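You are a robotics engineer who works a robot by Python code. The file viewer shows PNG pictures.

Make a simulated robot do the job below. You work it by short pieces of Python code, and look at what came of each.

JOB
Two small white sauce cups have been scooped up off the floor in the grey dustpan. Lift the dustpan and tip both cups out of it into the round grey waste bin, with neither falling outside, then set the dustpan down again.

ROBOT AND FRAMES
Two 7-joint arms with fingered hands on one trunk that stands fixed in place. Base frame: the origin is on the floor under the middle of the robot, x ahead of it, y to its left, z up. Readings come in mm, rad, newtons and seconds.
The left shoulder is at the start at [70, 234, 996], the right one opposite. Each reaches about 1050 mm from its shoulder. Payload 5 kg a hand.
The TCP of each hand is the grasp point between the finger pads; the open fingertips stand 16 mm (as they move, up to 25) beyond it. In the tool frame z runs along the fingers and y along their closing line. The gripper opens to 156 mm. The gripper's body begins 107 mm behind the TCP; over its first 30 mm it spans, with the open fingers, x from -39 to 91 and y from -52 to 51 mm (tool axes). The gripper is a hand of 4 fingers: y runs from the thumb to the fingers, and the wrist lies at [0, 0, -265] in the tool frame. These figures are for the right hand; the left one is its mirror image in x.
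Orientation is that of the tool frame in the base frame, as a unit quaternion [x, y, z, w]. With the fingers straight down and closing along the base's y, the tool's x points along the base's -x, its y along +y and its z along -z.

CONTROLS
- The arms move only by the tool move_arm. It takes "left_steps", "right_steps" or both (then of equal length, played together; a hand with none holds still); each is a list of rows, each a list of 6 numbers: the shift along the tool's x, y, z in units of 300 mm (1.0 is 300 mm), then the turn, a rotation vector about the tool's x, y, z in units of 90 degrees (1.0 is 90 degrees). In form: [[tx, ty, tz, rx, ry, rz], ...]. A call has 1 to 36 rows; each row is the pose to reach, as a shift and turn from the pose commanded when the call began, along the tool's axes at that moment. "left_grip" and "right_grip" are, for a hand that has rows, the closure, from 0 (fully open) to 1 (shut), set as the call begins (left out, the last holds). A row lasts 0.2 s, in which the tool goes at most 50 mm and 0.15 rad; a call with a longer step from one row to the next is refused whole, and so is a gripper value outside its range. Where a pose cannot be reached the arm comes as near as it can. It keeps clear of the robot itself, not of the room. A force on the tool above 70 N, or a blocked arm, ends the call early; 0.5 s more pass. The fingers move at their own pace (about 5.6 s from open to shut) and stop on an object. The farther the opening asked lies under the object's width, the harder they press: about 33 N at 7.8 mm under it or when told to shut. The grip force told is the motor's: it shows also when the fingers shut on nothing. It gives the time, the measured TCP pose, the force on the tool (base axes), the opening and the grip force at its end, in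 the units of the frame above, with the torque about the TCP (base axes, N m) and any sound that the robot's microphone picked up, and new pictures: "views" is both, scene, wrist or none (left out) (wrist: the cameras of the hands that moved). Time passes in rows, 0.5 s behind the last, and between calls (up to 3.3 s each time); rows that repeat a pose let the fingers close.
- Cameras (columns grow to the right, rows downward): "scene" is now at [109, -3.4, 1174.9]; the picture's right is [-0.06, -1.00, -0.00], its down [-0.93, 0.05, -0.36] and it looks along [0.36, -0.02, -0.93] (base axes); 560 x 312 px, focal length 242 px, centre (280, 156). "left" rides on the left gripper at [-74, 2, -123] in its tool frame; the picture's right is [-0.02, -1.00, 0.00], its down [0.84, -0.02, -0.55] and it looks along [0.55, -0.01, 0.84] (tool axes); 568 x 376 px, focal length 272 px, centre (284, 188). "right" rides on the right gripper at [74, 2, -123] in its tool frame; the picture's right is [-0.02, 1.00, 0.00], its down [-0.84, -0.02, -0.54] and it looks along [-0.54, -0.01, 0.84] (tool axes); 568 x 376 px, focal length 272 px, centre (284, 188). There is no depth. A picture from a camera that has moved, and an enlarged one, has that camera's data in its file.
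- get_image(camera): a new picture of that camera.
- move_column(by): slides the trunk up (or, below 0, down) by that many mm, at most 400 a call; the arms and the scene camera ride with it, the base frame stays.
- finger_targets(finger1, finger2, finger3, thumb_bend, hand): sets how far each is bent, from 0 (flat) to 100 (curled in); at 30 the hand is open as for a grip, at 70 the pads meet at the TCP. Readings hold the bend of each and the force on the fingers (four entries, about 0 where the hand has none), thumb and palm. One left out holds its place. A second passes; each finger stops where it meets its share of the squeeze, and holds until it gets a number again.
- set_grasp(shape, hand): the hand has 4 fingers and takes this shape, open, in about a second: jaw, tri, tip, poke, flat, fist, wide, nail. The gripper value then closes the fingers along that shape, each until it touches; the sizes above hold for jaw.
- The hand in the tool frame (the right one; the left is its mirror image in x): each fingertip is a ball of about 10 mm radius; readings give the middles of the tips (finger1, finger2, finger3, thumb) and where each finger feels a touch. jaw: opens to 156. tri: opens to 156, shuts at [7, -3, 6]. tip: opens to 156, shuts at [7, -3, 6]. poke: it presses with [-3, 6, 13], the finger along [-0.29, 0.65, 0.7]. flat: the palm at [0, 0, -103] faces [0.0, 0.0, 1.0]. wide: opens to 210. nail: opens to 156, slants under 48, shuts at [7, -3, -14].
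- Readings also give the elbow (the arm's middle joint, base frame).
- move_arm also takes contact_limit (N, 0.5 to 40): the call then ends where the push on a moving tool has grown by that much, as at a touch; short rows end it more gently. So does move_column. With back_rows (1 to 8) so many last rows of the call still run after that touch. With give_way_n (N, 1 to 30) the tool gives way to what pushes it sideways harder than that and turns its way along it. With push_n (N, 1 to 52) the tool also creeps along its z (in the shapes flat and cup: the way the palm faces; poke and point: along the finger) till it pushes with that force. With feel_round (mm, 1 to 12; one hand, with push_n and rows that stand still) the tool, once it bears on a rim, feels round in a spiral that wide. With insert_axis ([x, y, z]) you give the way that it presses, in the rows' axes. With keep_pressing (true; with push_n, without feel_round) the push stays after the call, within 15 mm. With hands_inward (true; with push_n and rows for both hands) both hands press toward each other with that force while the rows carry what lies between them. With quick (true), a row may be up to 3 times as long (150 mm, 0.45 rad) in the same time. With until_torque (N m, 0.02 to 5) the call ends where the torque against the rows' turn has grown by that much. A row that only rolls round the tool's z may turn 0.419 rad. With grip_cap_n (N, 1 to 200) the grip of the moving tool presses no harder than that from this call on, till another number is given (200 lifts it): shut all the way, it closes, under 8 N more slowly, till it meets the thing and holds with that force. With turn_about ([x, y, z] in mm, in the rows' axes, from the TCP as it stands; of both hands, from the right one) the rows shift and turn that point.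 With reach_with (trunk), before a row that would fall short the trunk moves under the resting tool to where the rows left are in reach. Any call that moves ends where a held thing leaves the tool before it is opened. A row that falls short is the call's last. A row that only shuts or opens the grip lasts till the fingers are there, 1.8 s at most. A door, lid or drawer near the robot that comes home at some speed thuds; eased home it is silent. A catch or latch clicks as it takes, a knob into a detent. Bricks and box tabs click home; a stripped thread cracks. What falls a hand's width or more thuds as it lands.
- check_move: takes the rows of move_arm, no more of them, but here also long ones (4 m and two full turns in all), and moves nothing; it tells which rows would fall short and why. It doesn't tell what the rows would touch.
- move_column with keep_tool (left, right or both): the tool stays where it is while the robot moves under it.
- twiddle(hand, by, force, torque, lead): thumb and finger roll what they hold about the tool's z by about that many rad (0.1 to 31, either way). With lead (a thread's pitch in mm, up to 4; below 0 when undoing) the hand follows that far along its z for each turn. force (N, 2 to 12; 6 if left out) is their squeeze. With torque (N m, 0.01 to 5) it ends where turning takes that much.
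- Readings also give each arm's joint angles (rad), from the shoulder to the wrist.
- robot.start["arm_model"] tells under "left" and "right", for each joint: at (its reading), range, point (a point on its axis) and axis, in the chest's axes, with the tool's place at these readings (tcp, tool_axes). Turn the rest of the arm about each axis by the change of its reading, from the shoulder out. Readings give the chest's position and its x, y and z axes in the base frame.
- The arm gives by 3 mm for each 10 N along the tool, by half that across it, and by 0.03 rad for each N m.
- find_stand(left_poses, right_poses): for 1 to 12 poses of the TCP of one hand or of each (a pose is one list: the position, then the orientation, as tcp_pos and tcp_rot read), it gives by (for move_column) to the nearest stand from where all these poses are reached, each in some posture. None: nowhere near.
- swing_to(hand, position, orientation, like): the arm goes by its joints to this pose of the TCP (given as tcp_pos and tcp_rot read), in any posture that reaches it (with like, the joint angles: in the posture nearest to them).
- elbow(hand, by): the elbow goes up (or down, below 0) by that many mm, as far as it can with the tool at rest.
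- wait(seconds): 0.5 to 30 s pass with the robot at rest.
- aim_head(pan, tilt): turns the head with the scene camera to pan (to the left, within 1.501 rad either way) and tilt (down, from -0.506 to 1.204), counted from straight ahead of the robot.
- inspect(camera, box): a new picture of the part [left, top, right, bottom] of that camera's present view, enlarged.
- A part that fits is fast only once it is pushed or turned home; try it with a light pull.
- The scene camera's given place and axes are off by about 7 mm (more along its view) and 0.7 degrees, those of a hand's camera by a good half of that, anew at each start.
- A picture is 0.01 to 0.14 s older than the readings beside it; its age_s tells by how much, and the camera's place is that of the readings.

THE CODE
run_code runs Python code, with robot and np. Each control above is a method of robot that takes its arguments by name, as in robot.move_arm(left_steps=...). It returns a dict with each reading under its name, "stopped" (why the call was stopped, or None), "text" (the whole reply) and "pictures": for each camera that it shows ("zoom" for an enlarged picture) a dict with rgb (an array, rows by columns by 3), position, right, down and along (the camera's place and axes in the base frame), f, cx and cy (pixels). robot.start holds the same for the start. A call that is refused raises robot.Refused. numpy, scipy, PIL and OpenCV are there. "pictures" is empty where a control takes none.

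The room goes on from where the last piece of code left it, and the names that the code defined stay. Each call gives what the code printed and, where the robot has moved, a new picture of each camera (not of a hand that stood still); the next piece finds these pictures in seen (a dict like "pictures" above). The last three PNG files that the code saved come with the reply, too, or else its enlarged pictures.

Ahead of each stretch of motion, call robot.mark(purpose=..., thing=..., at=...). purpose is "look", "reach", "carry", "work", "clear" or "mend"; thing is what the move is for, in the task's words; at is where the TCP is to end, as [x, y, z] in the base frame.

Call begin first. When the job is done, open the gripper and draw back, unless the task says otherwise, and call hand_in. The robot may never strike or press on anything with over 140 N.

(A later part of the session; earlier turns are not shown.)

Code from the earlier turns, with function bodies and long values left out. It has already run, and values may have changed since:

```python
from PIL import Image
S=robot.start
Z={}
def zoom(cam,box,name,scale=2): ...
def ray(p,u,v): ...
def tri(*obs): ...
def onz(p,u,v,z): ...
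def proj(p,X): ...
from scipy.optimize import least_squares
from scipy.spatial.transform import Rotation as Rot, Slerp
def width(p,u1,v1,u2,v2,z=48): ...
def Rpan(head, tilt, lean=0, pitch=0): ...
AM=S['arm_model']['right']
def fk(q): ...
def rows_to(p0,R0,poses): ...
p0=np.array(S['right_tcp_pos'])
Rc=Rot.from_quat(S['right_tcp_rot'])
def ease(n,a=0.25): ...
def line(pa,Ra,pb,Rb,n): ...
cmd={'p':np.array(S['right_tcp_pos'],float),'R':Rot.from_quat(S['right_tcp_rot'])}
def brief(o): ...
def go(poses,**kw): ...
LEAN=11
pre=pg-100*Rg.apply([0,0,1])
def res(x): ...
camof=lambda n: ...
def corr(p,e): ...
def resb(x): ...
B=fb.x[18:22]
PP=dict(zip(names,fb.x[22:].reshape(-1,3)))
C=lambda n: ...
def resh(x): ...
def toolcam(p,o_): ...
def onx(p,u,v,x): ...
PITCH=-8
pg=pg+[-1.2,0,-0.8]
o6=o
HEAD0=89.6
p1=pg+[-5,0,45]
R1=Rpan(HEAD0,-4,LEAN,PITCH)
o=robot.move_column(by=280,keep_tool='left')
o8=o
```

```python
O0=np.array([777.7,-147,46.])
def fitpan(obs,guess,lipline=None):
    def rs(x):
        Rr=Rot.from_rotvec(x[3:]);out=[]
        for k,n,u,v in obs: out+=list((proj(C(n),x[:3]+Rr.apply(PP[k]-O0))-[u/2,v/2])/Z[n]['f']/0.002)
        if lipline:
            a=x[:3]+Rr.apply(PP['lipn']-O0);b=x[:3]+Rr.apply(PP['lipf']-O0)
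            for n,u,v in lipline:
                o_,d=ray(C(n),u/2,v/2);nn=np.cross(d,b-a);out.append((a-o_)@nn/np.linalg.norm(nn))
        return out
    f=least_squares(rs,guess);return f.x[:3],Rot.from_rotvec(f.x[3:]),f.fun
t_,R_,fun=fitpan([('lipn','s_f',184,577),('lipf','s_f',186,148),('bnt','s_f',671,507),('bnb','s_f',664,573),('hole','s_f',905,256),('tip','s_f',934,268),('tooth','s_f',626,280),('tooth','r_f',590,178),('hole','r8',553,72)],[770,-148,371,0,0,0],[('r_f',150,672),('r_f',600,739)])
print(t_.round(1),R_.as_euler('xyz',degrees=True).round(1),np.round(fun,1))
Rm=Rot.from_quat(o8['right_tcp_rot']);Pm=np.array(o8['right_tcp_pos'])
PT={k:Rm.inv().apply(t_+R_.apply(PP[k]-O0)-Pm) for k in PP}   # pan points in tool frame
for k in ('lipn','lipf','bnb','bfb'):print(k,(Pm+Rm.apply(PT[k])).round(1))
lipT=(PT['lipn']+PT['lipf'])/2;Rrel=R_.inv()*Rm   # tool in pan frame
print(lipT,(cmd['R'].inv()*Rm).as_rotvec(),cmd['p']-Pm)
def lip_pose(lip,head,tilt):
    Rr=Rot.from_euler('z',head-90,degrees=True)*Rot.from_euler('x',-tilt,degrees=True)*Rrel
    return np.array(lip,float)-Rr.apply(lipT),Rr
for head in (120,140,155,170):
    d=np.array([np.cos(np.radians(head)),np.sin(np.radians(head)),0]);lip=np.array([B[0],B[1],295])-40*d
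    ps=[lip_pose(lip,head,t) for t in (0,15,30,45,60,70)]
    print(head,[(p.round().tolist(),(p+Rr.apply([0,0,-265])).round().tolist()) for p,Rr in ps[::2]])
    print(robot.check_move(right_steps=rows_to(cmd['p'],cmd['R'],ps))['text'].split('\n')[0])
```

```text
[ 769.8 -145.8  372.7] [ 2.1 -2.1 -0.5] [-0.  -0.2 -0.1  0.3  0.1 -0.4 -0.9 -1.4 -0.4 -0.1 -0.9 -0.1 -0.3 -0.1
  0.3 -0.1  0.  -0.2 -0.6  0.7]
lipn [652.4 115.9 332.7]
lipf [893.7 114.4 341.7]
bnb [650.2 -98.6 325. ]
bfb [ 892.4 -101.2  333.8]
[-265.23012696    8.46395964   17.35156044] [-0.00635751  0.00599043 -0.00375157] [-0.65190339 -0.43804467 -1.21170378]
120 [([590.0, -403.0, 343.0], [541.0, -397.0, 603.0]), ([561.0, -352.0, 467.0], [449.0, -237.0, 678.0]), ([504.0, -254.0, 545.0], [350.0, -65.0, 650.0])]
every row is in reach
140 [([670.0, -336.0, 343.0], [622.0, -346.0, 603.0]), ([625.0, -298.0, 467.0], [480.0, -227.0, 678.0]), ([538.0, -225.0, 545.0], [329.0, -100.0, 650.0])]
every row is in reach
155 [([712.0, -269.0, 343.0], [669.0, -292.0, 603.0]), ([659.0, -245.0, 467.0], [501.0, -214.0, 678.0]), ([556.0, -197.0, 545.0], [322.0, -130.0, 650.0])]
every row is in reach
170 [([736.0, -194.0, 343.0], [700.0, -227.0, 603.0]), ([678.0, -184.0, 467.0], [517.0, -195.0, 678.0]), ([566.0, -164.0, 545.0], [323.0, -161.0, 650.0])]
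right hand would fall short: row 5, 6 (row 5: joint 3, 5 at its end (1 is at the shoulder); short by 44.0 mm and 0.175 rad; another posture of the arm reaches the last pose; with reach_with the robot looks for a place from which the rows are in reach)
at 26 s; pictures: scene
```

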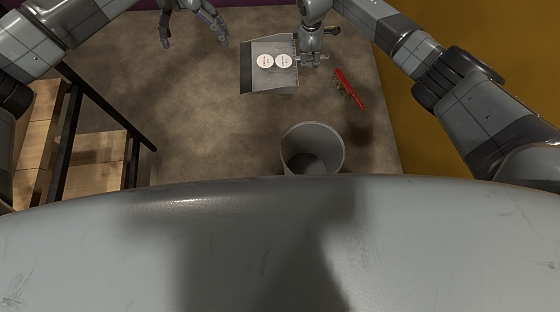

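```python
rng=np.array(AM['range'])
def swivel(P):
    u=P[5]-P[1];u/=np.linalg.norm(u);dn=np.array([0,0,-1.]);dn-=u*(dn@u);dn/=np.linalg.norm(dn);out=np.cross(dn,u)
    e=P[3]-P[1];return np.degrees(np.arctan2(e@out,e@dn))
def ik(p,Rr,sw,q0,chest):
    def rs(q):
        t,M,P=fk(q);return np.concatenate([(t+chest-p)/300,(Rot.from_matrix(M).inv()*Rr).as_rotvec(),[(swivel(P)-sw)/60]])
    f=least_squares(rs,q0);return f.x,fk(f.x)[2]+chest
chest=np.array(o8['chest position'])
print([round(swivel(fk(q)[2])) for q in (S['right_joint angles'],o8['right_joint angles'],o6['right_joint angles'])])
for head in (110,125,140,155):
  d=np.array([np.cos(np.radians(head)),np.sin(np.radians(head)),0]);lip=np.array([B[0],B[1],295])-40*d
  for sw in (45,65):
    q=np.array(o8['right_joint angles'])
    for t in (0,20,40,60):
        q,P=ik(*lip_pose(lip,head,t),sw,q,chest);print(head,sw,t,q.round(2),P[3].round(),np.min(np.minimum(q-rng[:,0],rng[:,1]-q)).round(2))
```

```text
[65, 67, 70]
110 45 0 [-0.11  0.62  0.1   1.65 -2.56  1.4  -0.37] [  71. -442.  627.] 0.3
110 45 20 [-0.16  0.68  0.    2.02 -2.9   1.57 -0.13] [  57. -455.  637.] -0.04
110 45 40 [-0.02  0.74 -0.35  2.24 -3.29  1.85  0.06] [  94. -464.  645.] -0.43
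110 45 60 [ 0.29  0.69 -0.9   2.24 -3.71  2.2   0.1 ] [ 172. -438.  643.] -0.84
110 65 0 [-0.05  0.91 -0.16  1.62 -2.33  1.26 -0.18] [  91. -509.  691.] 0.53
110 65 20 [-0.03  0.99 -0.24  1.99 -2.69  1.49  0.13] [  95. -523.  711.] 0.17
110 65 40 [ 0.31  1.   -0.71  2.19 -3.01  1.86  0.35] [ 158. -518.  721.] -0.14
110 65 60 [ 0.72  0.79 -1.28  2.18 -3.3   2.29  0.42] [ 254. -462.  715.] -0.44
125 45 0 [ 0.14  0.63 -0.09  1.46 -2.52  1.38 -0.59] [ 141. -438.  633.] 0.34
125 45 20 [-0.01  0.67 -0.1   1.9  -2.84  1.46 -0.35] [ 100. -451.  635.] 0.02
125 45 40 [-0.02  0.73 -0.33  2.21 -3.25  1.64 -0.13] [  96. -462.  644.] -0.38
125 45 60 [ 0.21  0.76 -0.85  2.31 -3.7   1.94  0.01] [ 147. -458.  650.] -0.84
125 65 0 [ 0.27  0.87 -0.44  1.43 -2.27  1.23 -0.43] [ 162. -495.  693.] 0.6
125 65 20 [ 0.17  0.96 -0.41  1.87 -2.64  1.37 -0.1 ] [ 135. -515.  708.] 0.22
125 65 40 [ 0.31  0.99 -0.69  2.17 -3.02  1.66  0.15] [ 157. -518.  720.] -0.16
125 65 60 [ 0.66  0.87 -1.27  2.27 -3.39  2.06  0.28] [ 232. -483.  721.] -0.53
140 45 0 [ 0.36  0.58 -0.28  1.28 -2.48  1.35 -0.81] [ 205. -419.  643.] 0.38
140 45 20 [ 0.14  0.65 -0.22  1.79 -2.77  1.37 -0.57] [ 141. -442.  636.] 0.09
140 45 40 [ 0.    0.72 -0.32  2.17 -3.17  1.44 -0.33] [ 102. -459.  642.] -0.3
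140 45 60 [ 0.08  0.82 -0.75  2.37 -3.67  1.65 -0.09] [ 115. -476.  658.] -0.81
140 65 0 [ 0.53  0.78 -0.67  1.24 -2.2   1.2  -0.67] [ 226. -467.  698.] 0.66
140 65 20 [ 0.36  0.91 -0.57  1.76 -2.57  1.27 -0.33] [ 176. -502.  707.] 0.29
140 65 40 [ 0.32  0.98 -0.68  2.14 -2.99  1.45 -0.05] [ 160. -515.  719.] -0.13
140 65 60 [ 0.57  0.96 -1.2   2.33 -3.44  1.79  0.16] [ 203. -505.  728.] -0.58
155 45 0 [ 0.54  0.49 -0.43  1.11 -2.45  1.32 -1.02] [ 258. -389.  656.] 0.41
155 45 20 [ 0.27  0.62 -0.34  1.68 -2.69  1.29 -0.78] [ 178. -430.  639.] 0.18
155 45 40 [ 0.03  0.71 -0.33  2.12 -3.05  1.25 -0.55] [ 110. -456.  640.] -0.19
155 45 60 [-0.07  0.85 -0.59  2.4  -3.6   1.33 -0.21] [  80. -487.  666.] -0.74
155 65 0 [ 0.72  0.65 -0.84  1.07 -2.15  1.18 -0.9 ] [ 280. -428.  705.] 0.72
155 65 20 [ 0.51  0.85 -0.72  1.66 -2.49  1.17 -0.57] [ 213. -484.  708.] 0.37
155 65 40 [ 0.34  0.97 -0.69  2.1  -2.93  1.25 -0.26] [ 166. -512.  717.] -0.06
155 65 60 [ 0.42  1.04 -1.06  2.38 -3.47  1.47  0.04] [ 167. -523.  734.] -0.6
at 26 s; pictures: none, as the robot has not moved
```

```python
def jac(q):
    t0,M0,_=fk(q);J=np.zeros((6,7))
    for i in range(7):
        d=np.array(q,float);d[i]+=1e-5;t,M,_=fk(d);J[:3,i]=(t-t0)/1e-5/1000;J[3:,i]=Rot.from_matrix(M@M0.T).as_rotvec()/1e-5
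    return t0,M0,J
def follow(q,poses,chest,mar=0.03):
    q=np.array(q,float);out=[]
    for p,Rr in poses:
        for it in range(8):
            t,M,J=jac(q);e=np.concatenate([(p-chest-t)/1000,(Rr*Rot.from_matrix(M).inv()).as_rotvec()])
            if np.linalg.norm(e)<1e-4:break
            free=np.ones(7,bool)
            for _ in range(3):
                Jf=J*free;dq=Jf.T@np.linalg.solve(Jf@Jf.T+1e-6*np.eye(6),e)
                bad=((q<=rng[:,0]+mar+1e-6)&(dq<0))|((q>=rng[:,1]-mar-1e-6)&(dq>0))
                if not bad.any():break
                free&=~bad
            q=np.clip(q+dq*min(1,0.2/np.abs(dq).max()),rng[:,0]+mar,rng[:,1]-mar)
        out.append((q.copy(),fk(q)[2]+chest,np.linalg.norm(e)))
    return out
pr=follow(S['right_joint angles'],line(p0,Rc,pre+[0,0,365],Rpan(90,0,11,-4),16),np.array(S['chest position']))
print('min-norm',pr[-1][0].round(3),swivel(pr[-1][1]),'actual',[0.983,0.426,-1.051,1.018,-2.297,1.354,0.503],swivel(fk([0.983,0.426,-1.051,1.018,-2.297,1.354,0.503])[2]))
for dz in (-200,0,120,200):
  for head in (120,140,155,170,185,200):
    d=np.array([np.cos(np.radians(head)),np.sin(np.radians(head)),0]);lip=np.array([B[0],B[1],295])-40*d
    ps=line(cmd['p']+[0,0,dz],cmd['R'],*lip_pose(lip,head,0),10)+[lip_pose(lip,head,t) for t in range(3,61,3)]
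    pr=follow(o8['right_joint angles'],ps,chest+[0,0,dz])
    lim=[3*(i-9) for i,x in enumerate(pr) if x[0][4]<-2.8];bad=[3*(i-9) for i,x in enumerate(pr) if x[2]>2e-3]
    print(dz,head,'min elbow y',round(min(x[1][3][1] for x in pr)),'j5 end from',lim[:1],'fail',bad[:3],'swivel',[round(swivel(pr[i][1])) for i in (9,14,19,24,29)],pr[24][0].round(2))
```

```text
min-norm [ 0.975  0.429 -1.035  1.03  -2.31   1.361  0.503] 65.74405957358893 actual [0.983, 0.426, -1.051, 1.018, -2.297, 1.354, 0.503] 66.44153855277742
-200 120 min elbow y -574 j5 end from [] fail [] swivel [87, 85, 83, 88, 122] [ 1.42  1.16 -1.37  2.33 -2.46  1.98  0.35]
-200 140 min elbow y -553 j5 end from [] fail [] swivel [77, 79, 81, 81, 96] [ 1.07  1.17 -1.01  2.34 -2.57  1.73  0.01]
-200 155 min elbow y -550 j5 end from [] fail [57] swivel [73, 76, 79, 81, 146] [ 1.06  1.19 -1.    2.32 -2.52  1.49 -0.17]
-200 170 min elbow y -560 j5 end from [] fail [57, 60] swivel [70, 73, 77, 81, 136] [ 1.03  1.19 -0.98  2.29 -2.44  1.28 -0.37]
-200 185 min elbow y -570 j5 end from [] fail [57, 60] swivel [68, 70, 74, 79, 83] [ 0.99  1.17 -0.95  2.24 -2.32  1.08 -0.62]
-200 200 min elbow y -576 j5 end from [] fail [] swivel [67, 68, 71, 77, 79] [ 0.93  1.14 -0.91  2.19 -2.15  0.94 -0.93]
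0 120 min elbow y -554 j5 end from [39] fail [] swivel [89, 89, 84, 86, 115] [ 1.06  1.06 -1.52  2.17 -2.82  1.79  0.56]
0 140 min elbow y -536 j5 end from [39] fail [] swivel [80, 83, 83, 94, 110] [ 1.31  1.06 -1.78  2.16 -2.83  1.48  0.42]
0 155 min elbow y -533 j5 end from [39] fail [] swivel [75, 79, 81, 101, 131] [ 1.5   1.03 -1.97  2.15 -2.83  1.25  0.34]
0 170 min elbow y -529 j5 end from [42] fail [45, 48, 51] swivel [71, 75, 78, 110, 140] [ 1.71  0.95 -2.18  2.13 -2.83  1.01  0.32]
0 185 min elbow y -531 j5 end from [48] fail [] swivel [68, 72, 75, 77, 14] [ 0.68  1.08 -1.08  2.1  -2.78  0.84 -0.46]
0 200 min elbow y -545 j5 end from [54] fail [] swivel [67, 69, 72, 76, 60] [ 0.65  1.06 -1.06  2.04 -2.55  0.65 -0.83]
120 120 min elbow y -526 j5 end from [30] fail [] swivel [89, 89, 84, 98, 100] [ 1.18  0.86 -1.91  1.91 -2.83  1.63  0.82]
120 140 min elbow y -510 j5 end from [30] fail [] swivel [79, 84, 82, 116, 121] [ 1.49  0.73 -2.26  1.91 -2.83  1.36  0.82]
120 155 min elbow y -499 j5 end from [33] fail [48, 51, 54] swivel [73, 79, 80, 136, 134] [ 1.7   0.5  -2.54  1.9  -2.83  1.15  0.95]
120 170 min elbow y -492 j5 end from [36] fail [39, 42, 45] swivel [70, 75, 77, 139, 139] [ 1.78  0.39 -2.54  1.88 -2.83  0.98  0.85]
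120 185 min elbow y -481 j5 end from [39] fail [] swivel [114, 65, 68, 21, 16] [-0.2   0.35 -0.18  1.86 -2.83  0.68 -1.45]
120 200 min elbow y -419 j5 end from [0] fail [-3, 0] swivel [51, 19, 19, 22, 36] [-0.17  0.34 -0.21  1.78 -2.5   0.68 -1.88]
200 120 min elbow y -497 j5 end from [27] fail [] swivel [87, 90, 94, 105, 104] [ 1.15  0.71 -2.04  1.7  -2.83  1.52  0.95]
200 140 min elbow y -479 j5 end from [27] fail [] swivel [76, 84, 96, 126, 127] [ 1.4   0.53 -2.38  1.7  -2.83  1.28  1.  ]
200 155 min elbow y -466 j5 end from [0] fail [-3, 0, 42] swivel [52, 31, 89, 139, 133] [ 1.53  0.35 -2.54  1.68 -2.83  1.12  1.02]
200 170 min elbow y -439 j5 end from [-6] fail [-6, -3, 0] swivel [51, 23, 55, 141, 137] [ 1.61  0.25 -2.54  1.66 -2.83  0.97  0.9 ]
200 185 min elbow y -429 j5 end from [-6] fail [-9, -6, -3] swivel [113, 56, 59, 23, 18] [-0.17  0.34 -0.25  1.65 -2.83  0.49 -1.46]
200 200 min elbow y -452 j5 end from [-6] fail [-9, -6, -3] swivel [112, 52, 54, 55, 50] [ 0.16  0.69 -0.74  1.59 -2.62  0.36 -1.3 ]
at 26 s; pictures: none, as the robot has not moved
```

```python
import time
t0=time.time()
for sw in (10,30,45,110,135):
  q0=np.array(o8['right_joint angles'])
  for s_ in np.linspace(67,sw,6): q0,P0=ik(cmd['p'],cmd['R'],s_,q0,chest)
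  print('sw',sw,q0.round(2),P0[3].round())
  for head in ((170,185,200,215) if sw<67 else (75,90,105,120)):
    d=np.array([np.cos(np.radians(head)),np.sin(np.radians(head)),0]);lip=np.array([B[0],B[1],295])-40*d
    ps=line(cmd['p'],cmd['R'],*lip_pose(lip,head,0),10)+[lip_pose(lip,head,t) for t in range(3,61,3)]
    pr=follow(q0,ps,chest)
    mar=[float(np.min(np.minimum(x[0]-rng[:,0],rng[:,1]-x[0]))) for x in pr];bad=[3*(i-9) for i,x in enumerate(pr) if x[2]>2e-3]
    print('  ',head,'elbow y',round(min(x[1][3][1] for x in pr)),'margin45/60',round(min(mar[:25]),2),round(min(mar),2),'fail',bad[:2],'sw',[round(swivel(pr[i][1])) for i in (9,19,24,29)],pr[24][0].round(2),pr[29][0].round(2),pr[29][1][3].round())
print(time.time()-t0)
```

```text
sw 10 [ 0.62 -0.02 -0.07  1.01 -3.2   1.45  0.1 ] [ 301. -225.  645.]
   170 elbow y -527 margin45/60 0.03 0.03 fail [48, 51] sw [45, 52, 111, 140] [ 1.72  0.94 -2.2   2.13 -2.83  1.01  0.33] [ 2.04  0.31 -2.54  2.31 -2.83  1.45  1.  ] [ 386. -324. 1041.]
   185 elbow y -484 margin45/60 0.03 0.03 fail [] sw [44, 49, 53, 14] [ 0.11  0.83 -0.46  2.1  -2.78  0.89 -0.89] [-0.51  0.3  -0.02  2.29 -2.83  0.58 -1.54] [ -67. -338.  604.]
   200 elbow y -510 margin45/60 0.03 0.03 fail [] sw [43, 46, 51, 55] [ 0.12  0.8  -0.48  2.03 -2.51  0.78 -1.27] [-0.27  0.93 -0.25  2.25 -2.74  0.44 -1.11] [  41. -510.  694.]
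   215 elbow y -531 margin45/60 0.03 0.03 fail [] sw [43, 44, 50, 64] [ 0.14  0.77 -0.51  1.96 -2.21  0.76 -1.68] [-0.15  1.04 -0.43  2.1  -1.99  0.25 -1.85] [  71. -531.  720.]
sw 30 [ 0.7   0.15 -0.37  0.96 -2.91  1.42  0.25] [ 318. -274.  664.]
   170 elbow y -527 margin45/60 0.03 0.03 fail [48, 51] sw [45, 52, 111, 140] [ 1.72  0.94 -2.2   2.13 -2.83  1.01  0.33] [ 2.04  0.31 -2.54  2.31 -2.83  1.45  1.  ] [ 386. -324. 1041.]
   185 elbow y -484 margin45/60 0.03 0.03 fail [] sw [44, 49, 53, 14] [ 0.11  0.83 -0.46  2.1  -2.78  0.89 -0.89] [-0.51  0.3  -0.02  2.29 -2.83  0.58 -1.54] [ -67. -338.  604.]
   200 elbow y -510 margin45/60 0.03 0.03 fail [] sw [43, 46, 51, 55] [ 0.12  0.8  -0.48  2.03 -2.51  0.78 -1.27] [-0.27  0.93 -0.25  2.25 -2.74  0.44 -1.11] [  41. -510.  694.]
   215 elbow y -531 margin45/60 0.03 0.03 fail [] sw [43, 44, 50, 64] [ 0.14  0.77 -0.51  1.96 -2.21  0.76 -1.68] [-0.15  1.04 -0.43  2.1  -1.99  0.25 -1.85] [  71. -531.  720.]
sw 45 [ 0.79  0.25 -0.63  0.92 -2.68  1.37  0.35] [ 333. -303.  687.]
   170 elbow y -527 margin45/60 0.03 0.03 fail [48, 51] sw [54, 62, 111, 140] [ 1.72  0.94 -2.2   2.13 -2.83  1.01  0.33] [ 2.04  0.31 -2.54  2.31 -2.83  1.45  1.  ] [ 386. -324. 1041.]
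   185 elbow y -509 margin45/60 0.09 0.03 fail [] sw [52, 59, 63, 14] [ 0.28  0.95 -0.66  2.1  -2.78  0.87 -0.72] [-0.51  0.3  -0.02  2.29 -2.83  0.58 -1.54] [ -67. -338.  604.]
   200 elbow y -534 margin45/60 0.2 0.03 fail [] sw [51, 56, 61, 60] [ 0.28  0.92 -0.66  2.03 -2.51  0.73 -1.1 ] [-0.22  1.   -0.31  2.26 -2.83  0.44 -0.96] [  57. -524.  710.]
   215 elbow y -549 margin45/60 0.2 0.2 fail [] sw [51, 53, 60, 73] [ 0.29  0.89 -0.69  1.96 -2.19  0.66 -1.55] [ 0.03  1.16 -0.6   2.12 -2.17  0.19 -1.55] [ 102. -549.  756.]
sw 110 [ 1.39  0.34 -2.02  0.82 -1.53  0.95  0.58] [ 402. -325.  835.]
   75 elbow y -586 margin45/60 0.09 0.03 fail [] sw [112, 108, 109, 122] [ 1.67  0.77 -2.23  2.02 -1.96  1.9   1.52] [ 1.73  0.34 -2.37  1.79 -1.65  1.98  1.59] [ 408. -330.  944.]
   90 elbow y -580 margin45/60 0.15 0.03 fail [] sw [116, 109, 110, 122] [ 1.68  0.8  -2.23  2.06 -2.17  1.86  1.29] [ 1.74  0.35 -2.36  1.88 -1.88  1.98  1.46] [ 407. -333.  948.]
   105 elbow y -564 margin45/60 0.23 0.03 fail [] sw [117, 110, 110, 120] [ 1.7   0.83 -2.22  2.09 -2.36  1.77  1.07] [ 1.74  0.4  -2.33  1.98 -2.14  1.97  1.3 ] [ 402. -350.  945.]
   120 elbow y -543 margin45/60 0.34 0.03 fail [] sw [116, 111, 110, 114] [ 1.71  0.87 -2.21  2.12 -2.52  1.65  0.87] [ 1.68  0.52 -2.26  2.09 -2.47  1.97  1.09] [ 387. -388.  926.]
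sw 135 [ 1.58  0.2  -2.56  0.85 -0.98  0.76  0.51] [ 418. -287.  887.]
   75 elbow y -586 margin45/60 0.03 0.03 fail [] sw [112, 110, 111, 122] [ 1.7   0.75 -2.28  2.02 -1.93  1.87  1.53] [ 1.73  0.34 -2.37  1.79 -1.65  1.98  1.59] [ 408. -330.  944.]
   90 elbow y -579 margin45/60 0.03 0.03 fail [] sw [118, 114, 115, 122] [ 1.77  0.74 -2.32  2.05 -2.1   1.8   1.33] [ 1.74  0.35 -2.36  1.88 -1.88  1.98  1.46] [ 407. -333.  948.]
   105 elbow y -556 margin45/60 0.03 0.03 fail [] sw [124, 119, 120, 120] [ 1.85  0.71 -2.4   2.08 -2.23  1.67  1.17] [ 1.73  0.4  -2.32  1.98 -2.14  1.98  1.3 ] [ 402. -351.  944.]
   120 elbow y -522 margin45/60 0.03 0.03 fail [] sw [128, 124, 125, 123] [ 1.91  0.68 -2.45  2.1  -2.36  1.52  1.04] [ 1.79  0.4  -2.37  2.07 -2.33  1.89  1.19] [ 399. -352.  961.]
2.6256136894226074
at 26 s; pictures: none, as the robot has not moved
```

```python
from PIL import ImageDraw
p=zoom('scene',[330,0,560,170],'s_elb')
im=Image.open('s_elb.png');dr=ImageDraw.Draw(im)
q=np.array(o8['right_joint angles']);P=fk(q)[2]+chest
for i in (2,3,4,5):
    u,v=2*proj(C('s_elb'),P[i]);dr.ellipse([u-4,v-4,u+4,v+4],fill='red')
for k in (20,40,60,80,100):
    u,v=2*proj(C('s_elb'),P[3]+[0,-k,0]);dr.ellipse([u-3,v-3,u+3,v+3],fill='cyan')
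ax=np.cross(P[3]-P[1],P[5]-P[3]);ax/=np.linalg.norm(ax);print(ax,P.round())
for k in (-60,-40,-20,20,40,60):
    u,v=2*proj(C('s_elb'),P[3]+ax*k);dr.ellipse([u-3,v-3,u+3,v+3],fill='lime')
im.save('s_elb.png')
zoom('scene',[0,0,560,312],'s_all2')
zoom('left',[0,0,568,376],'l_all2')
```

```text
[ 0.41485851 -0.33193084  0.84718023] [[  70. -158.  912.]
 [  70. -234.  912.]
 [ 151. -271.  856.]
 [ 359. -329.  733.]
 [ 489. -302.  693.]
 [ 721. -128.  635.]
 [ 731. -133.  581.]]
at 26 s; pictures: s_elb.png, s_all2.png, l_all2.png
```

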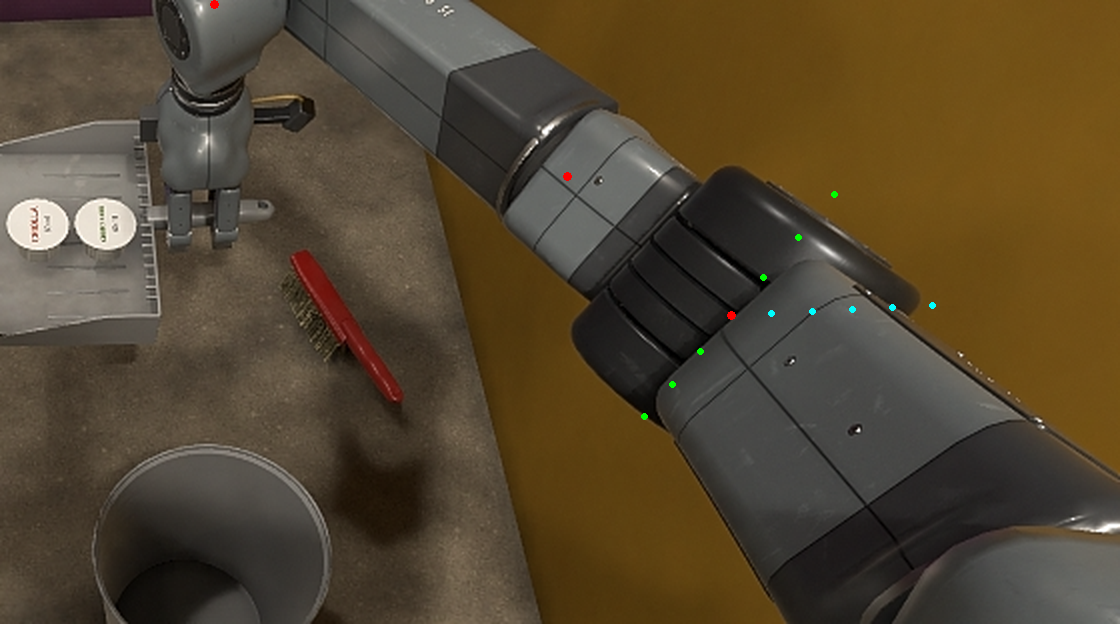

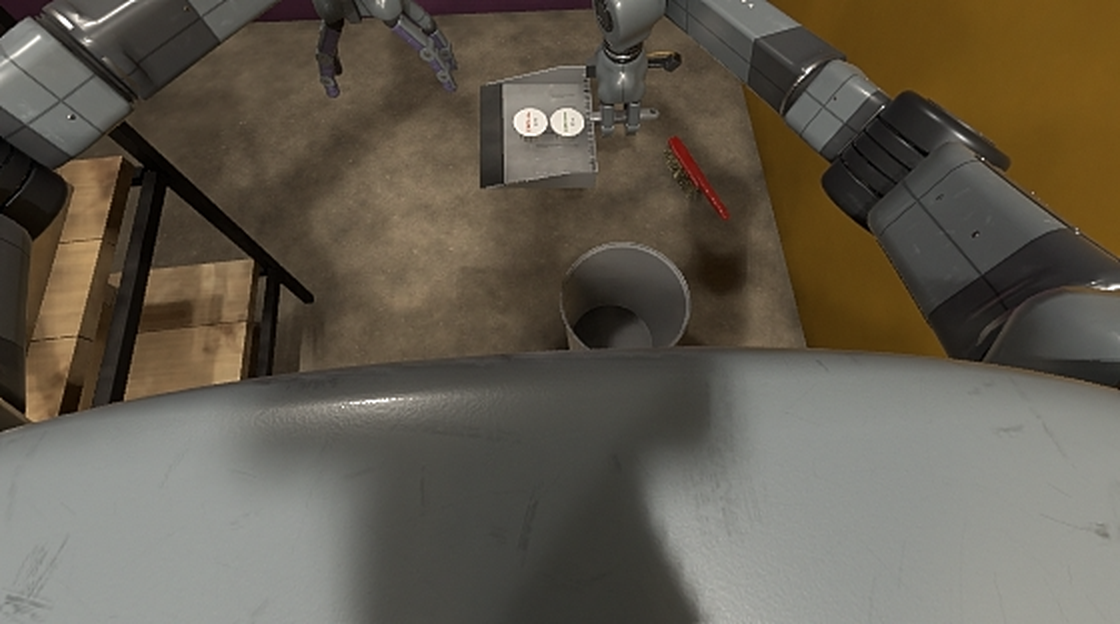

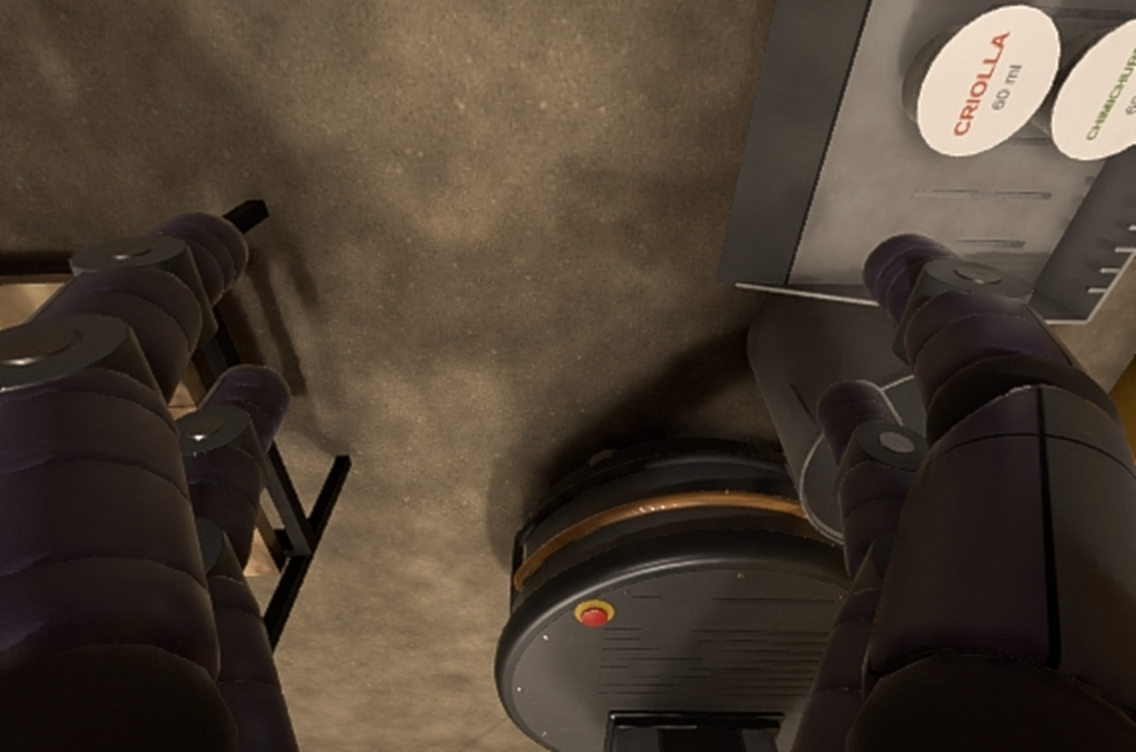

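```python
def wallgap(P):
    ax=np.cross(P[3]-P[1],P[5]-P[3]);ax/=np.linalg.norm(ax)
    return P[3][1]-58*np.sqrt(1-ax[1]**2)-50*abs(ax[1])+598
def lipat(head,back=40,z=295):
    return np.array([B[0],B[1],z])-back*np.array([np.cos(np.radians(head)),np.sin(np.radians(head)),0])
for dz in (160,180,210):
  for head in (128,135,142,148):
    lip=lipat(head)
    a=follow(o8['right_joint angles'],line(cmd['p'],cmd['R'],*lip_pose(lip,head,5),12),chest)
    p_,Rr=lip_pose(lip,head,5)
    b=follow(a[-1][0],[(p_-[0,0,dz*u],Rr) for u in np.linspace(.1,1,10)],chest)
    c=follow(b[-1][0],[lip_pose(lip,head,t) for t in np.arange(7.5,61,2.5)],chest+[0,0,dz])
    print(dz,head,'gap carry',round(min(wallgap(x[1]) for x in a+b)),'tip',round(min(wallgap(x[1]) for x in c)),'j4',b[-1][0][3].round(2),'fail',[7.5+2.5*i for i,x in enumerate(c) if x[2]>2e-3][:2],'sw(20..60)',[round(swivel(x[1])) for x in c[5::2]],'j3min',min(x[0][2] for x in c).round(2))
```

```text
160 128 gap carry 0 tip 30 j4 1.07 fail [] sw(20..60) [88, 86, 89, 99, 106, 109, 111, 111, 110] j3min -2.26
160 135 gap carry 15 tip 36 j4 0.98 fail [] sw(20..60) [86, 85, 89, 102, 111, 116, 118, 119, 118] j3min -2.37
160 142 gap carry 32 tip 41 j4 0.89 fail [] sw(20..60) [85, 84, 87, 105, 117, 124, 127, 128, 127] j3min -2.48
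160 148 gap carry 47 tip 45 j4 0.81 fail [52.5, 55.0] sw(20..60) [84, 83, 84, 108, 124, 132, 135, 134, 132] j3min -2.54
180 128 gap carry 0 tip 38 j4 1.0 fail [] sw(20..60) [88, 87, 92, 103, 108, 111, 112, 112, 111] j3min -2.27
180 135 gap carry 15 tip 44 j4 0.9 fail [] sw(20..60) [87, 86, 92, 106, 114, 118, 120, 120, 119] j3min -2.39
180 142 gap carry 32 tip 49 j4 0.81 fail [] sw(20..60) [85, 85, 91, 109, 121, 127, 129, 130, 128] j3min -2.5
180 148 gap carry 47 tip 54 j4 0.72 fail [50.0, 52.5] sw(20..60) [84, 84, 89, 113, 128, 135, 136, 134, 132] j3min -2.54
210 128 gap carry 0 tip 50 j4 0.87 fail [] sw(20..60) [88, 87, 97, 106, 112, 114, 115, 114, 113] j3min -2.29
210 135 gap carry 15 tip 56 j4 0.77 fail [] sw(20..60) [87, 86, 98, 111, 118, 122, 123, 122, 121] j3min -2.41
210 142 gap carry 32 tip 62 j4 0.65 fail [] sw(20..60) [86, 85, 97, 115, 125, 130, 132, 132, 130] j3min -2.52
210 148 gap carry 47 tip 68 j4 0.55 fail [47.5, 50.0] sw(20..60) [85, 84, 96, 120, 133, 138, 137, 134, 132] j3min -2.54
at 26 s; pictures: none, as the robot has not moved
```

```python
pc,Rcarry=lip_pose(lipat(146,42,297),146,3)
path=line(cmd['p'],cmd['R'],pc,Rcarry,16)
print('lowest pan corner',min((p+Rr.apply(PT[k]))[2] for p,Rr in path for k in ('lipn','lipf','bnb','bfb')))
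ck=robot.check_move(right_steps=rows_to(cmd['p'],cmd['R'],path));print(ck['text'])
assert 'every row is in reach' in ck['text']
robot.mark(purpose='carry',thing='grey dustpan with the two sauce cups',at=pc.tolist())
o=go(path,views='both');brief(o)
```

```text
lowest pan corner 296.9131538364909
every row is in reach
right fingertips at the last pose, as now bent (base frame): [[698.0, -337.0, 355.0], [662.0, -313.0, 348.0], [680.0, -285.0, 354.0], [716.0, -309.0, 361.0]]
time 29.6
stopped None
right_tcp_pos [689.2, -307.9, 362.3]
right_tcp_rot [0.949, -0.294, 0.1, -0.048]
right_force [-0.3, -0.6, -3.7]
right_wrist_torque [-0.29, -0.4, 0.01]
right_grip_width 18.8
right_gripper_force 33.7
right_finger forces [31.5, 27.7, 28.3, 0.0, 30.8, 0.1]
right_fingertips [[22.1, 17.9, 5.8], [-21.6, 18.7, 5.8], [-21.7, -15.5, 5.8], [21.5, -17.0, 5.4]]
right_joint angles [0.805, 0.86, -1.089, 1.248, -2.028, 1.08, -0.632]
right_elbow [262.5, -478.9, 748.4]
chest position [-0.1, -1.2, 911.9]
left_tcp_pos [718.0, 217.5, 538.8]
at 30 s; pictures: scene, right
```

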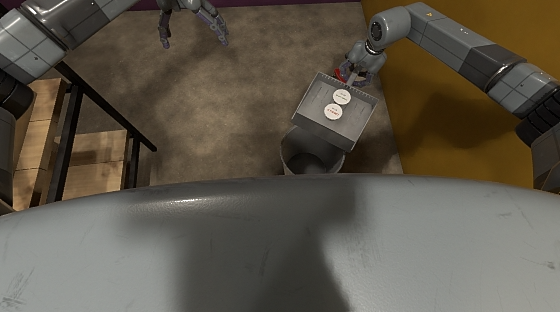

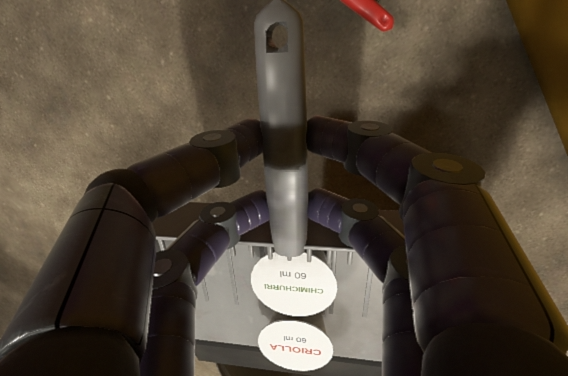

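```python
o9=o
robot.mark(purpose='carry',thing='grey dustpan with the two sauce cups',at=pc.tolist())
o=robot.move_column(by=160,keep_tool='both');brief(o);o10=o
def overlay(cam,box,name,o_):
    zoom(cam,box,name);im=Image.open(name+'.png');dr=ImageDraw.Draw(im);c=C(name)
    Rm=Rot.from_quat(o_['right_tcp_rot']);Pm=np.array(o_['right_tcp_pos'])
    def dot(X,col):
        u,v=2*proj(c,X);dr.ellipse([u-3,v-3,u+3,v+3],fill=col)
    for k in ('lipn','lipf','bnt','bft'):dot(Pm+Rm.apply(PT[k]),'red')
    dot(Pm+Rm.apply(lipT),'red');dot(B[:3],'cyan')
    for a in np.arange(0,6.28,.35):dot(B[:3]+B[3]*np.array([np.cos(a),np.sin(a),0]),'cyan')
    im.save(name+'.png');print('lip',[(Pm+Rm.apply(x)).round(1) for x in (PT['lipn'],lipT,PT['lipf'])])
overlay('scene',[250,75,400,185],'s_g',o)
overlay('left',[340,100,568,290],'l_g',o)
```

```text
time 32.5
stopped None
right_tcp_pos [690.2, -309.0, 359.6]
right_tcp_rot [0.949, -0.294, 0.1, -0.048]
right_force [0.7, 0.0, -3.6]
right_wrist_torque [-0.24, -0.38, -0.01]
right_grip_width 18.4
right_gripper_force 33.1
right_finger forces [31.0, 28.4, 29.5, 0.0, 29.9, 0.0]
right_fingertips [[22.1, 17.9, 5.8], [-21.6, 18.7, 5.8], [-21.7, -15.5, 5.8], [21.5, -17.0, 5.4]]
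right_joint angles [0.719, 0.579, -1.117, 0.749, -2.011, 0.805, -0.845]
right_elbow [285.5, -400.8, 850.5]
chest position [-0.1, -0.2, 1073.4]
left_tcp_pos [716.7, 218.2, 537.0]
lip [array([ 408. , -265.1,  298.2]), array([ 475.3, -164.8,  298.5]), array([542.6, -64.5, 298.8])]
lip [array([ 408. , -265.1,  298.2]), array([ 475.3, -164.8,  298.5]), array([542.6, -64.5, 298.8])]
at 33 s; pictures: scene, s_g.png, l_g.png
```

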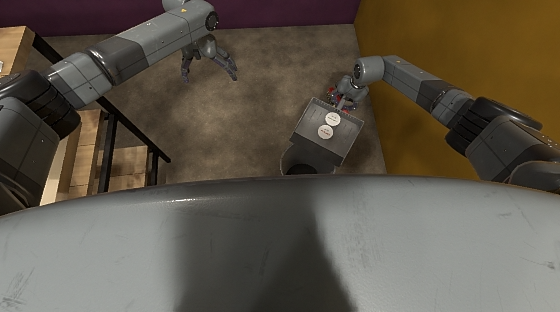

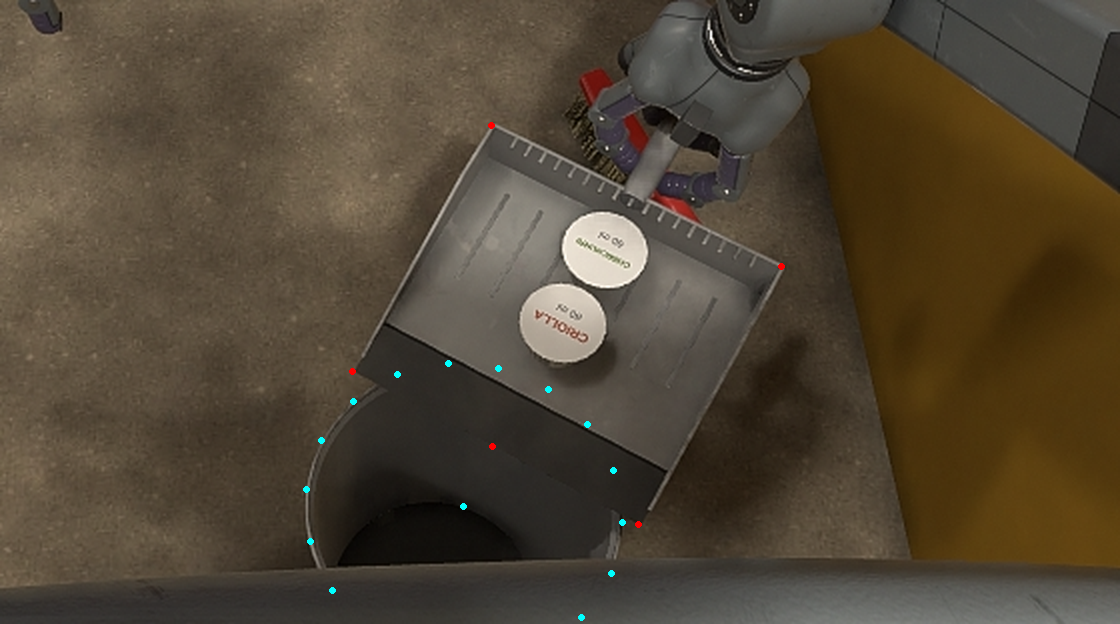

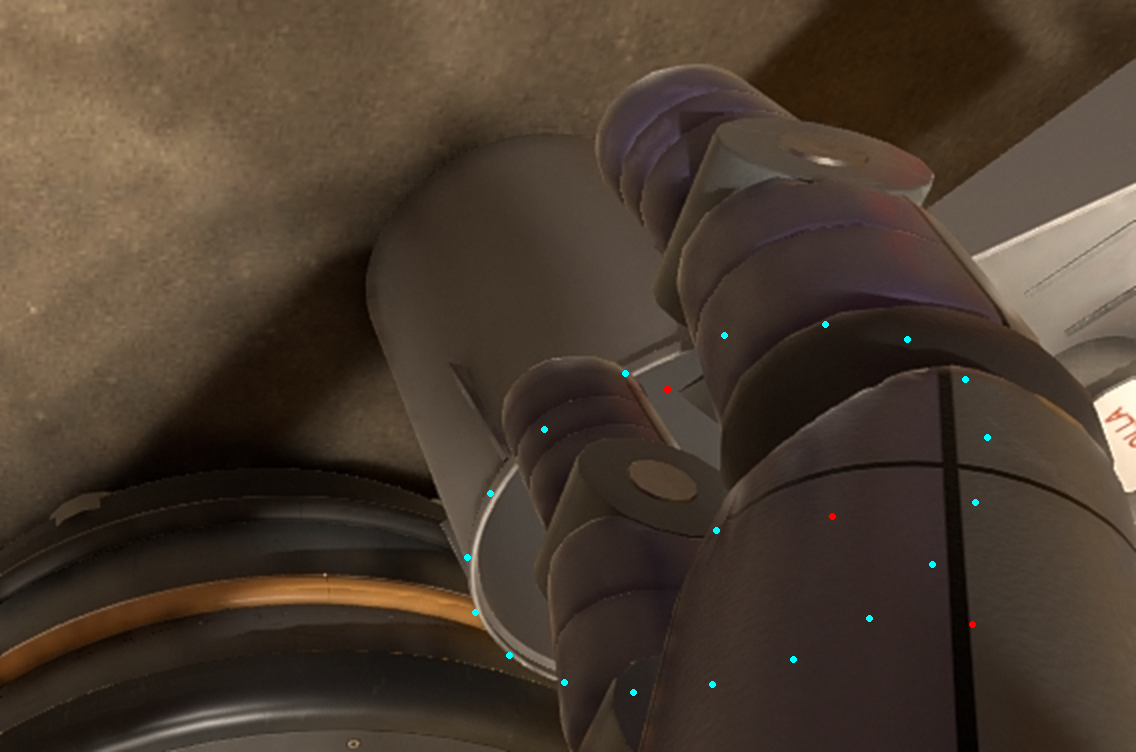

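```python
cmd['p']=np.array(o10['right_tcp_pos'],float);cmd['R']=Rot.from_quat(o10['right_tcp_rot'])
path=[]
for u in ease(22,0.2):
    h=146-6*u;path.append(lip_pose(lipat(h,42,298.5-7.5*u),h,3+30*u))
pr=follow(o10['right_joint angles'],path,np.array(o10['chest position']))
gap=min(wallgap(x[1]) for x in pr);print('gap',gap,pr[-1][0].round(2))
ck=robot.check_move(right_steps=rows_to(cmd['p'],cmd['R'],path));print(ck['text'])
assert 'every row is in reach' in ck['text'] and gap>25
robot.mark(purpose='work',thing='tip both sauce cups out of the dustpan into the waste bin',at=path[-1][0].tolist())
o=go(path,views='both');print(o['text'])
overlay('scene',[250,75,400,185],'s_h',o)
```

```text
gap 41.841521005678715 [ 1.01  0.9  -1.71  1.66 -2.83  1.06  0.42]
every row is in reach
right fingertips at the last pose, as now bent (base frame): [[624.0, -321.0, 482.0], [598.0, -299.0, 454.0], [617.0, -272.0, 459.0], [643.0, -293.0, 487.0]]
time: 37.8
left_tcp_pos: [716.1, 218.9, 537.4]
left_tcp_rot: [-0.001, 1.0, 0.0, -0.001]
left_force: [-0.5, 0.3, -0.6]
left_wrist_torque: [0.0, 0.0, 0.0]
left_grip_width: 155.9
left_gripper_force: 0.2
left_shape: jaw
left_bend: [30.0, 30.0, 30.0, 30.0]
left_finger forces: [0.1, 0.0, 0.1, 0.1, 0.0, 0.0]
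left_fingertips: [[-21.3, 88.1, 6.2], [22.1, 88.0, 5.9], [21.5, -88.1, 5.8], [-21.3, -87.9, 5.9]]
left_joint angles: [1.0, 0.574, -1.335, 1.258, 1.143, -1.346, 2.248]
left_elbow: [338.0, 395.3, 908.9]
right_tcp_pos: [617.6, -292.8, 475.6]
right_tcp_rot: [0.889, -0.307, 0.337, 0.049]
right_force: [0.2, -0.5, -2.5]
right_wrist_torque: [-0.15, -0.17, -0.01]
right_grip_width: 18.4
right_gripper_force: 33.0
right_shape: jaw
right_bend: [66.0, 65.0, 68.0, 66.0]
right_finger forces: [30.3, 29.9, 31.0, 0.0, 29.4, 0.1]
right_fingertips: [[22.1, 17.9, 5.8], [-21.6, 18.7, 5.8], [-21.7, -15.5, 5.8], [21.5, -17.0, 5.4]]
right_touch: [[21.2, 12.5, 5.4], [-21.6, 13.5, 5.9], [-22.5, -9.1, 3.3], [21.3, -10.0, 3.4]]
right_joint angles: [0.909, 0.925, -1.576, 1.679, -2.85, 1.079, 0.349]
right_elbow: [255.0, -492.9, 928.8]
right joints allow a turn about the tool's z of: [2.618, -3.84]
trunk travel left (down, up): [-458.0, 482.0]
chest position: [-0.1, -0.1, 1073.0]
chest axes: [[1.0, 0.0, -0.0004], [0.0, 1.0, 0.0001], [0.0004, -0.0001, 1.0]]
head pan, tilt: [-0.058, 1.201]
heard: thud, thud
lip [array([ 389.9, -261.3,  295.3]), array([ 467.5, -168.8,  294.4]), array([545.1, -76.2, 293.6])]
at 38 s; pictures: scene, right, s_h.png
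```

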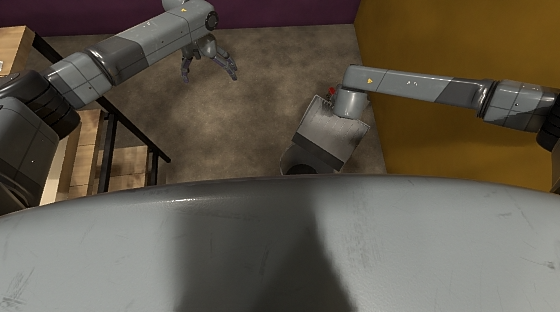

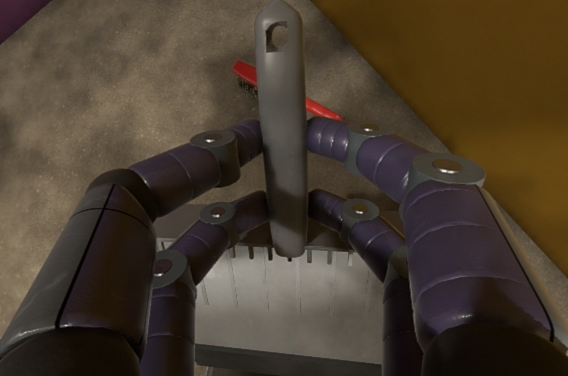

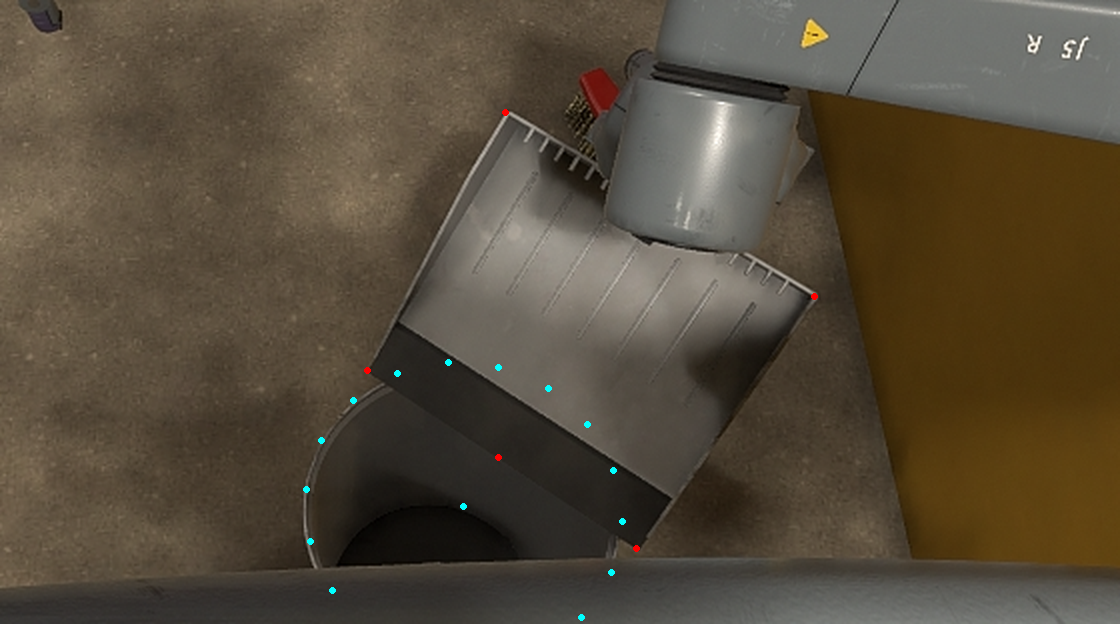

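```python
o11=o
def Rof(head,tilt): return Rot.from_euler('z',head-90,degrees=True)*Rot.from_euler('x',-tilt,degrees=True)*Rrel
pset,Rset=lip_pose([776,112,1],90,0);print(pset)
pa=cmd['p'].copy();pb=pset+[0,0,400+30]
path=[(pa+(pb-pa)*u,Rof(140-50*u,33*(1-u))) for u in ease(15)]
pr=follow(o11['right_joint angles'],path,np.array(o11['chest position']))
gap=min(wallgap(x[1]) for x in pr);low=min((p+Rr.apply(PT[k]))[2] for p,Rr in path for k in ('lipn','lipf','bnb','bfb'))
print('gap',gap,'lowest',low,pr[-1][0].round(2),swivel(pr[-1][1]),pr[-1][1][3].round())
ck=robot.check_move(right_steps=rows_to(cmd['p'],cmd['R'],path+[(pb-[0,0,36],Rset)]));print(ck['text'])
assert 'every row is in reach' in ck['text'] and gap>25 and low>285
robot.mark(purpose='carry',thing='grey dustpan',at=pset.tolist())
o=go(path);brief(o)
assert o['stopped'] is None and np.linalg.norm(np.array(o['right_tcp_pos'])-pb)<8 and o['right_gripper_force']>20 and o['right_elbow'][2]>820
o=robot.move_column(by=-400,keep_tool='left');brief(o);o12=o
overlay('scene',[230,40,400,180],'s_i',o)
```

```text
[ 776.43858023 -149.60538854   48.77199854]
gap 44.4644533653958 lowest 292.9442266785219 [ 1.03  0.2  -1.2   0.52 -2.22  1.13  0.38] 76.52744835336611 [ 377. -272.  903.]
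every row is in reach
right fingertips at the last pose, as now bent (base frame): [[758.0, -173.0, 437.0], [758.0, -129.0, 432.0], [791.0, -129.0, 438.0], [791.0, -173.0, 443.0]]
time 41.3
stopped None
right_tcp_pos [775.2, -152.1, 477.6]
right_tcp_rot [-0.7, 0.708, -0.092, 0.01]
right_force [-0.3, 0.2, -2.5]
right_wrist_torque [-0.35, -0.02, 0.0]
right_grip_width 17.7
right_gripper_force 33.1
right_finger forces [29.9, 29.7, 30.9, 0.1, 28.6, 0.1]
right_fingertips [[22.1, 17.9, 5.8], [-21.6, 18.7, 5.8], [-21.7, -15.5, 5.8], [22.2, -16.2, 6.2]]
right_joint angles [1.019, 0.192, -1.152, 0.518, -2.271, 1.147, 0.375]
right_elbow [378.8, -271.1, 902.5]
chest position [-0.1, -0.3, 1073.0]
left_tcp_pos [716.2, 218.9, 537.5]
time 47.8
stopped None
right_tcp_pos [776.1, -151.1, 78.0]
right_tcp_rot [-0.7, 0.708, -0.093, 0.009]
right_force [0.4, -0.3, -2.5]
right_wrist_torque [-0.31, -0.02, 0.0]
right_grip_width 17.8
right_gripper_force 32.8
right_finger forces [29.7, 29.7, 30.8, 0.0, 28.6, 0.1]
right_fingertips [[22.1, 17.9, 5.8], [-21.6, 18.7, 5.8], [-21.7, -15.5, 5.8], [22.2, -16.2, 6.2]]
right_joint angles [1.021, 0.197, -1.166, 0.529, -2.26, 1.148, 0.38]
right_elbow [376.7, -270.9, 500.5]
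chest position [0.2, -0.7, 672.5]
left_tcp_pos [716.9, 218.7, 538.7]
lip [array([654.7, 110. ,  28.9]), array([775.5, 110.2,  28.6]), array([896.2, 110.4,  28.2])]
at 48 s; pictures: scene, right, s_i.png
```

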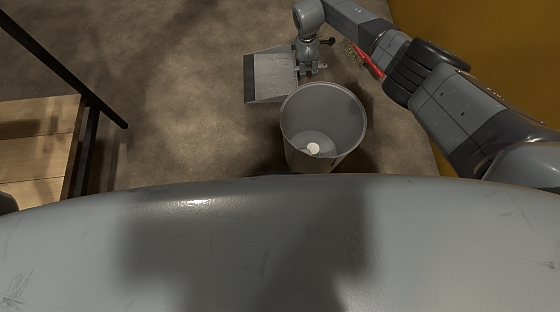

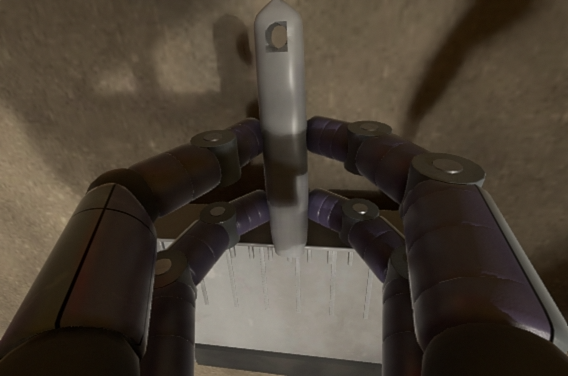

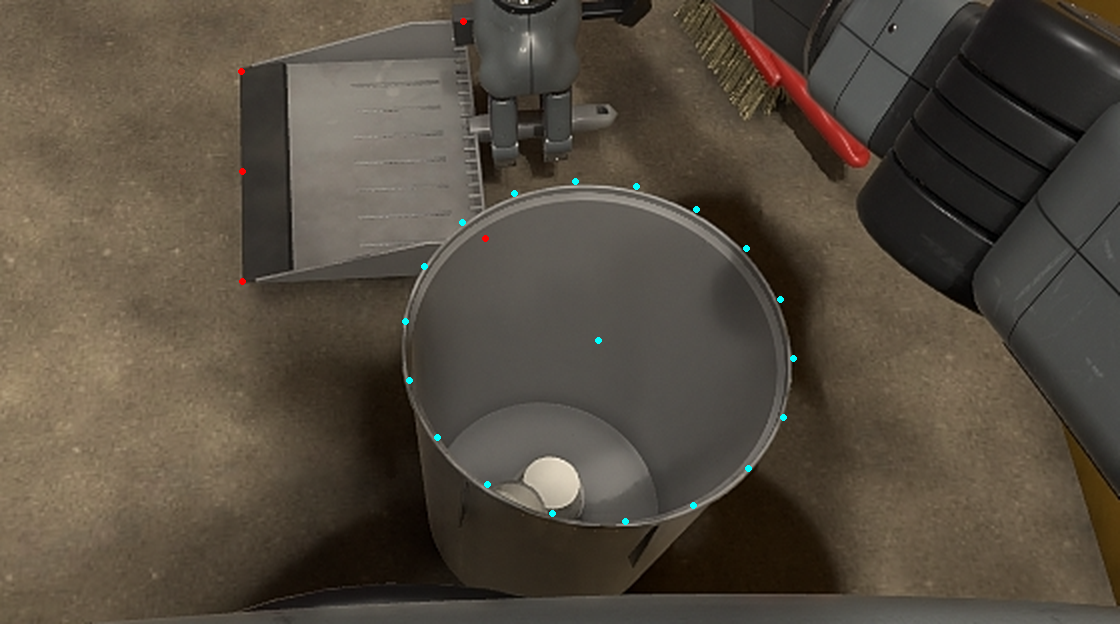

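```python
cmd['p']=cmd['p']-[0,0,400]
robot.mark(purpose='carry',thing='grey dustpan',at=pset.tolist())
path=[(cmd['p']-[0,0,d],cmd['R']) for d in (4,9,14,19,23,25.5,27.5,29,30.5,32,33)]
o=go(path,contact_limit=3.5);brief(o)
zoom('scene',[275,120,355,170],'s_j')
```

```text
time 50.6
stopped stopped in row 11 (right hand): the force on the tool changed by as much as was asked; the commanded pose now lies on the row's line, as far along as the tool got
right_tcp_pos [775.7, -150.0, 47.4]
right_tcp_rot [-0.699, 0.709, -0.091, 0.009]
right_force [0.6, 0.0, -0.5]
right_wrist_torque [-0.26, 0.03, 0.05]
right_grip_width 17.4
right_gripper_force 33.3
right_finger forces [29.8, 30.8, 31.9, 0.1, 29.0, 0.0]
right_fingertips [[22.1, 17.9, 5.8], [-21.8, 18.8, 4.7], [-21.7, -15.5, 5.8], [22.2, -16.2, 6.2]]
right_joint angles [1.021, 0.105, -1.148, 0.342, -2.257, 1.065, 0.311]
right_elbow [378.6, -239.6, 499.2]
chest position [0.1, -0.7, 672.5]
left_tcp_pos [716.8, 218.8, 538.4]
at 51 s; pictures: scene, right, s_j.png
```

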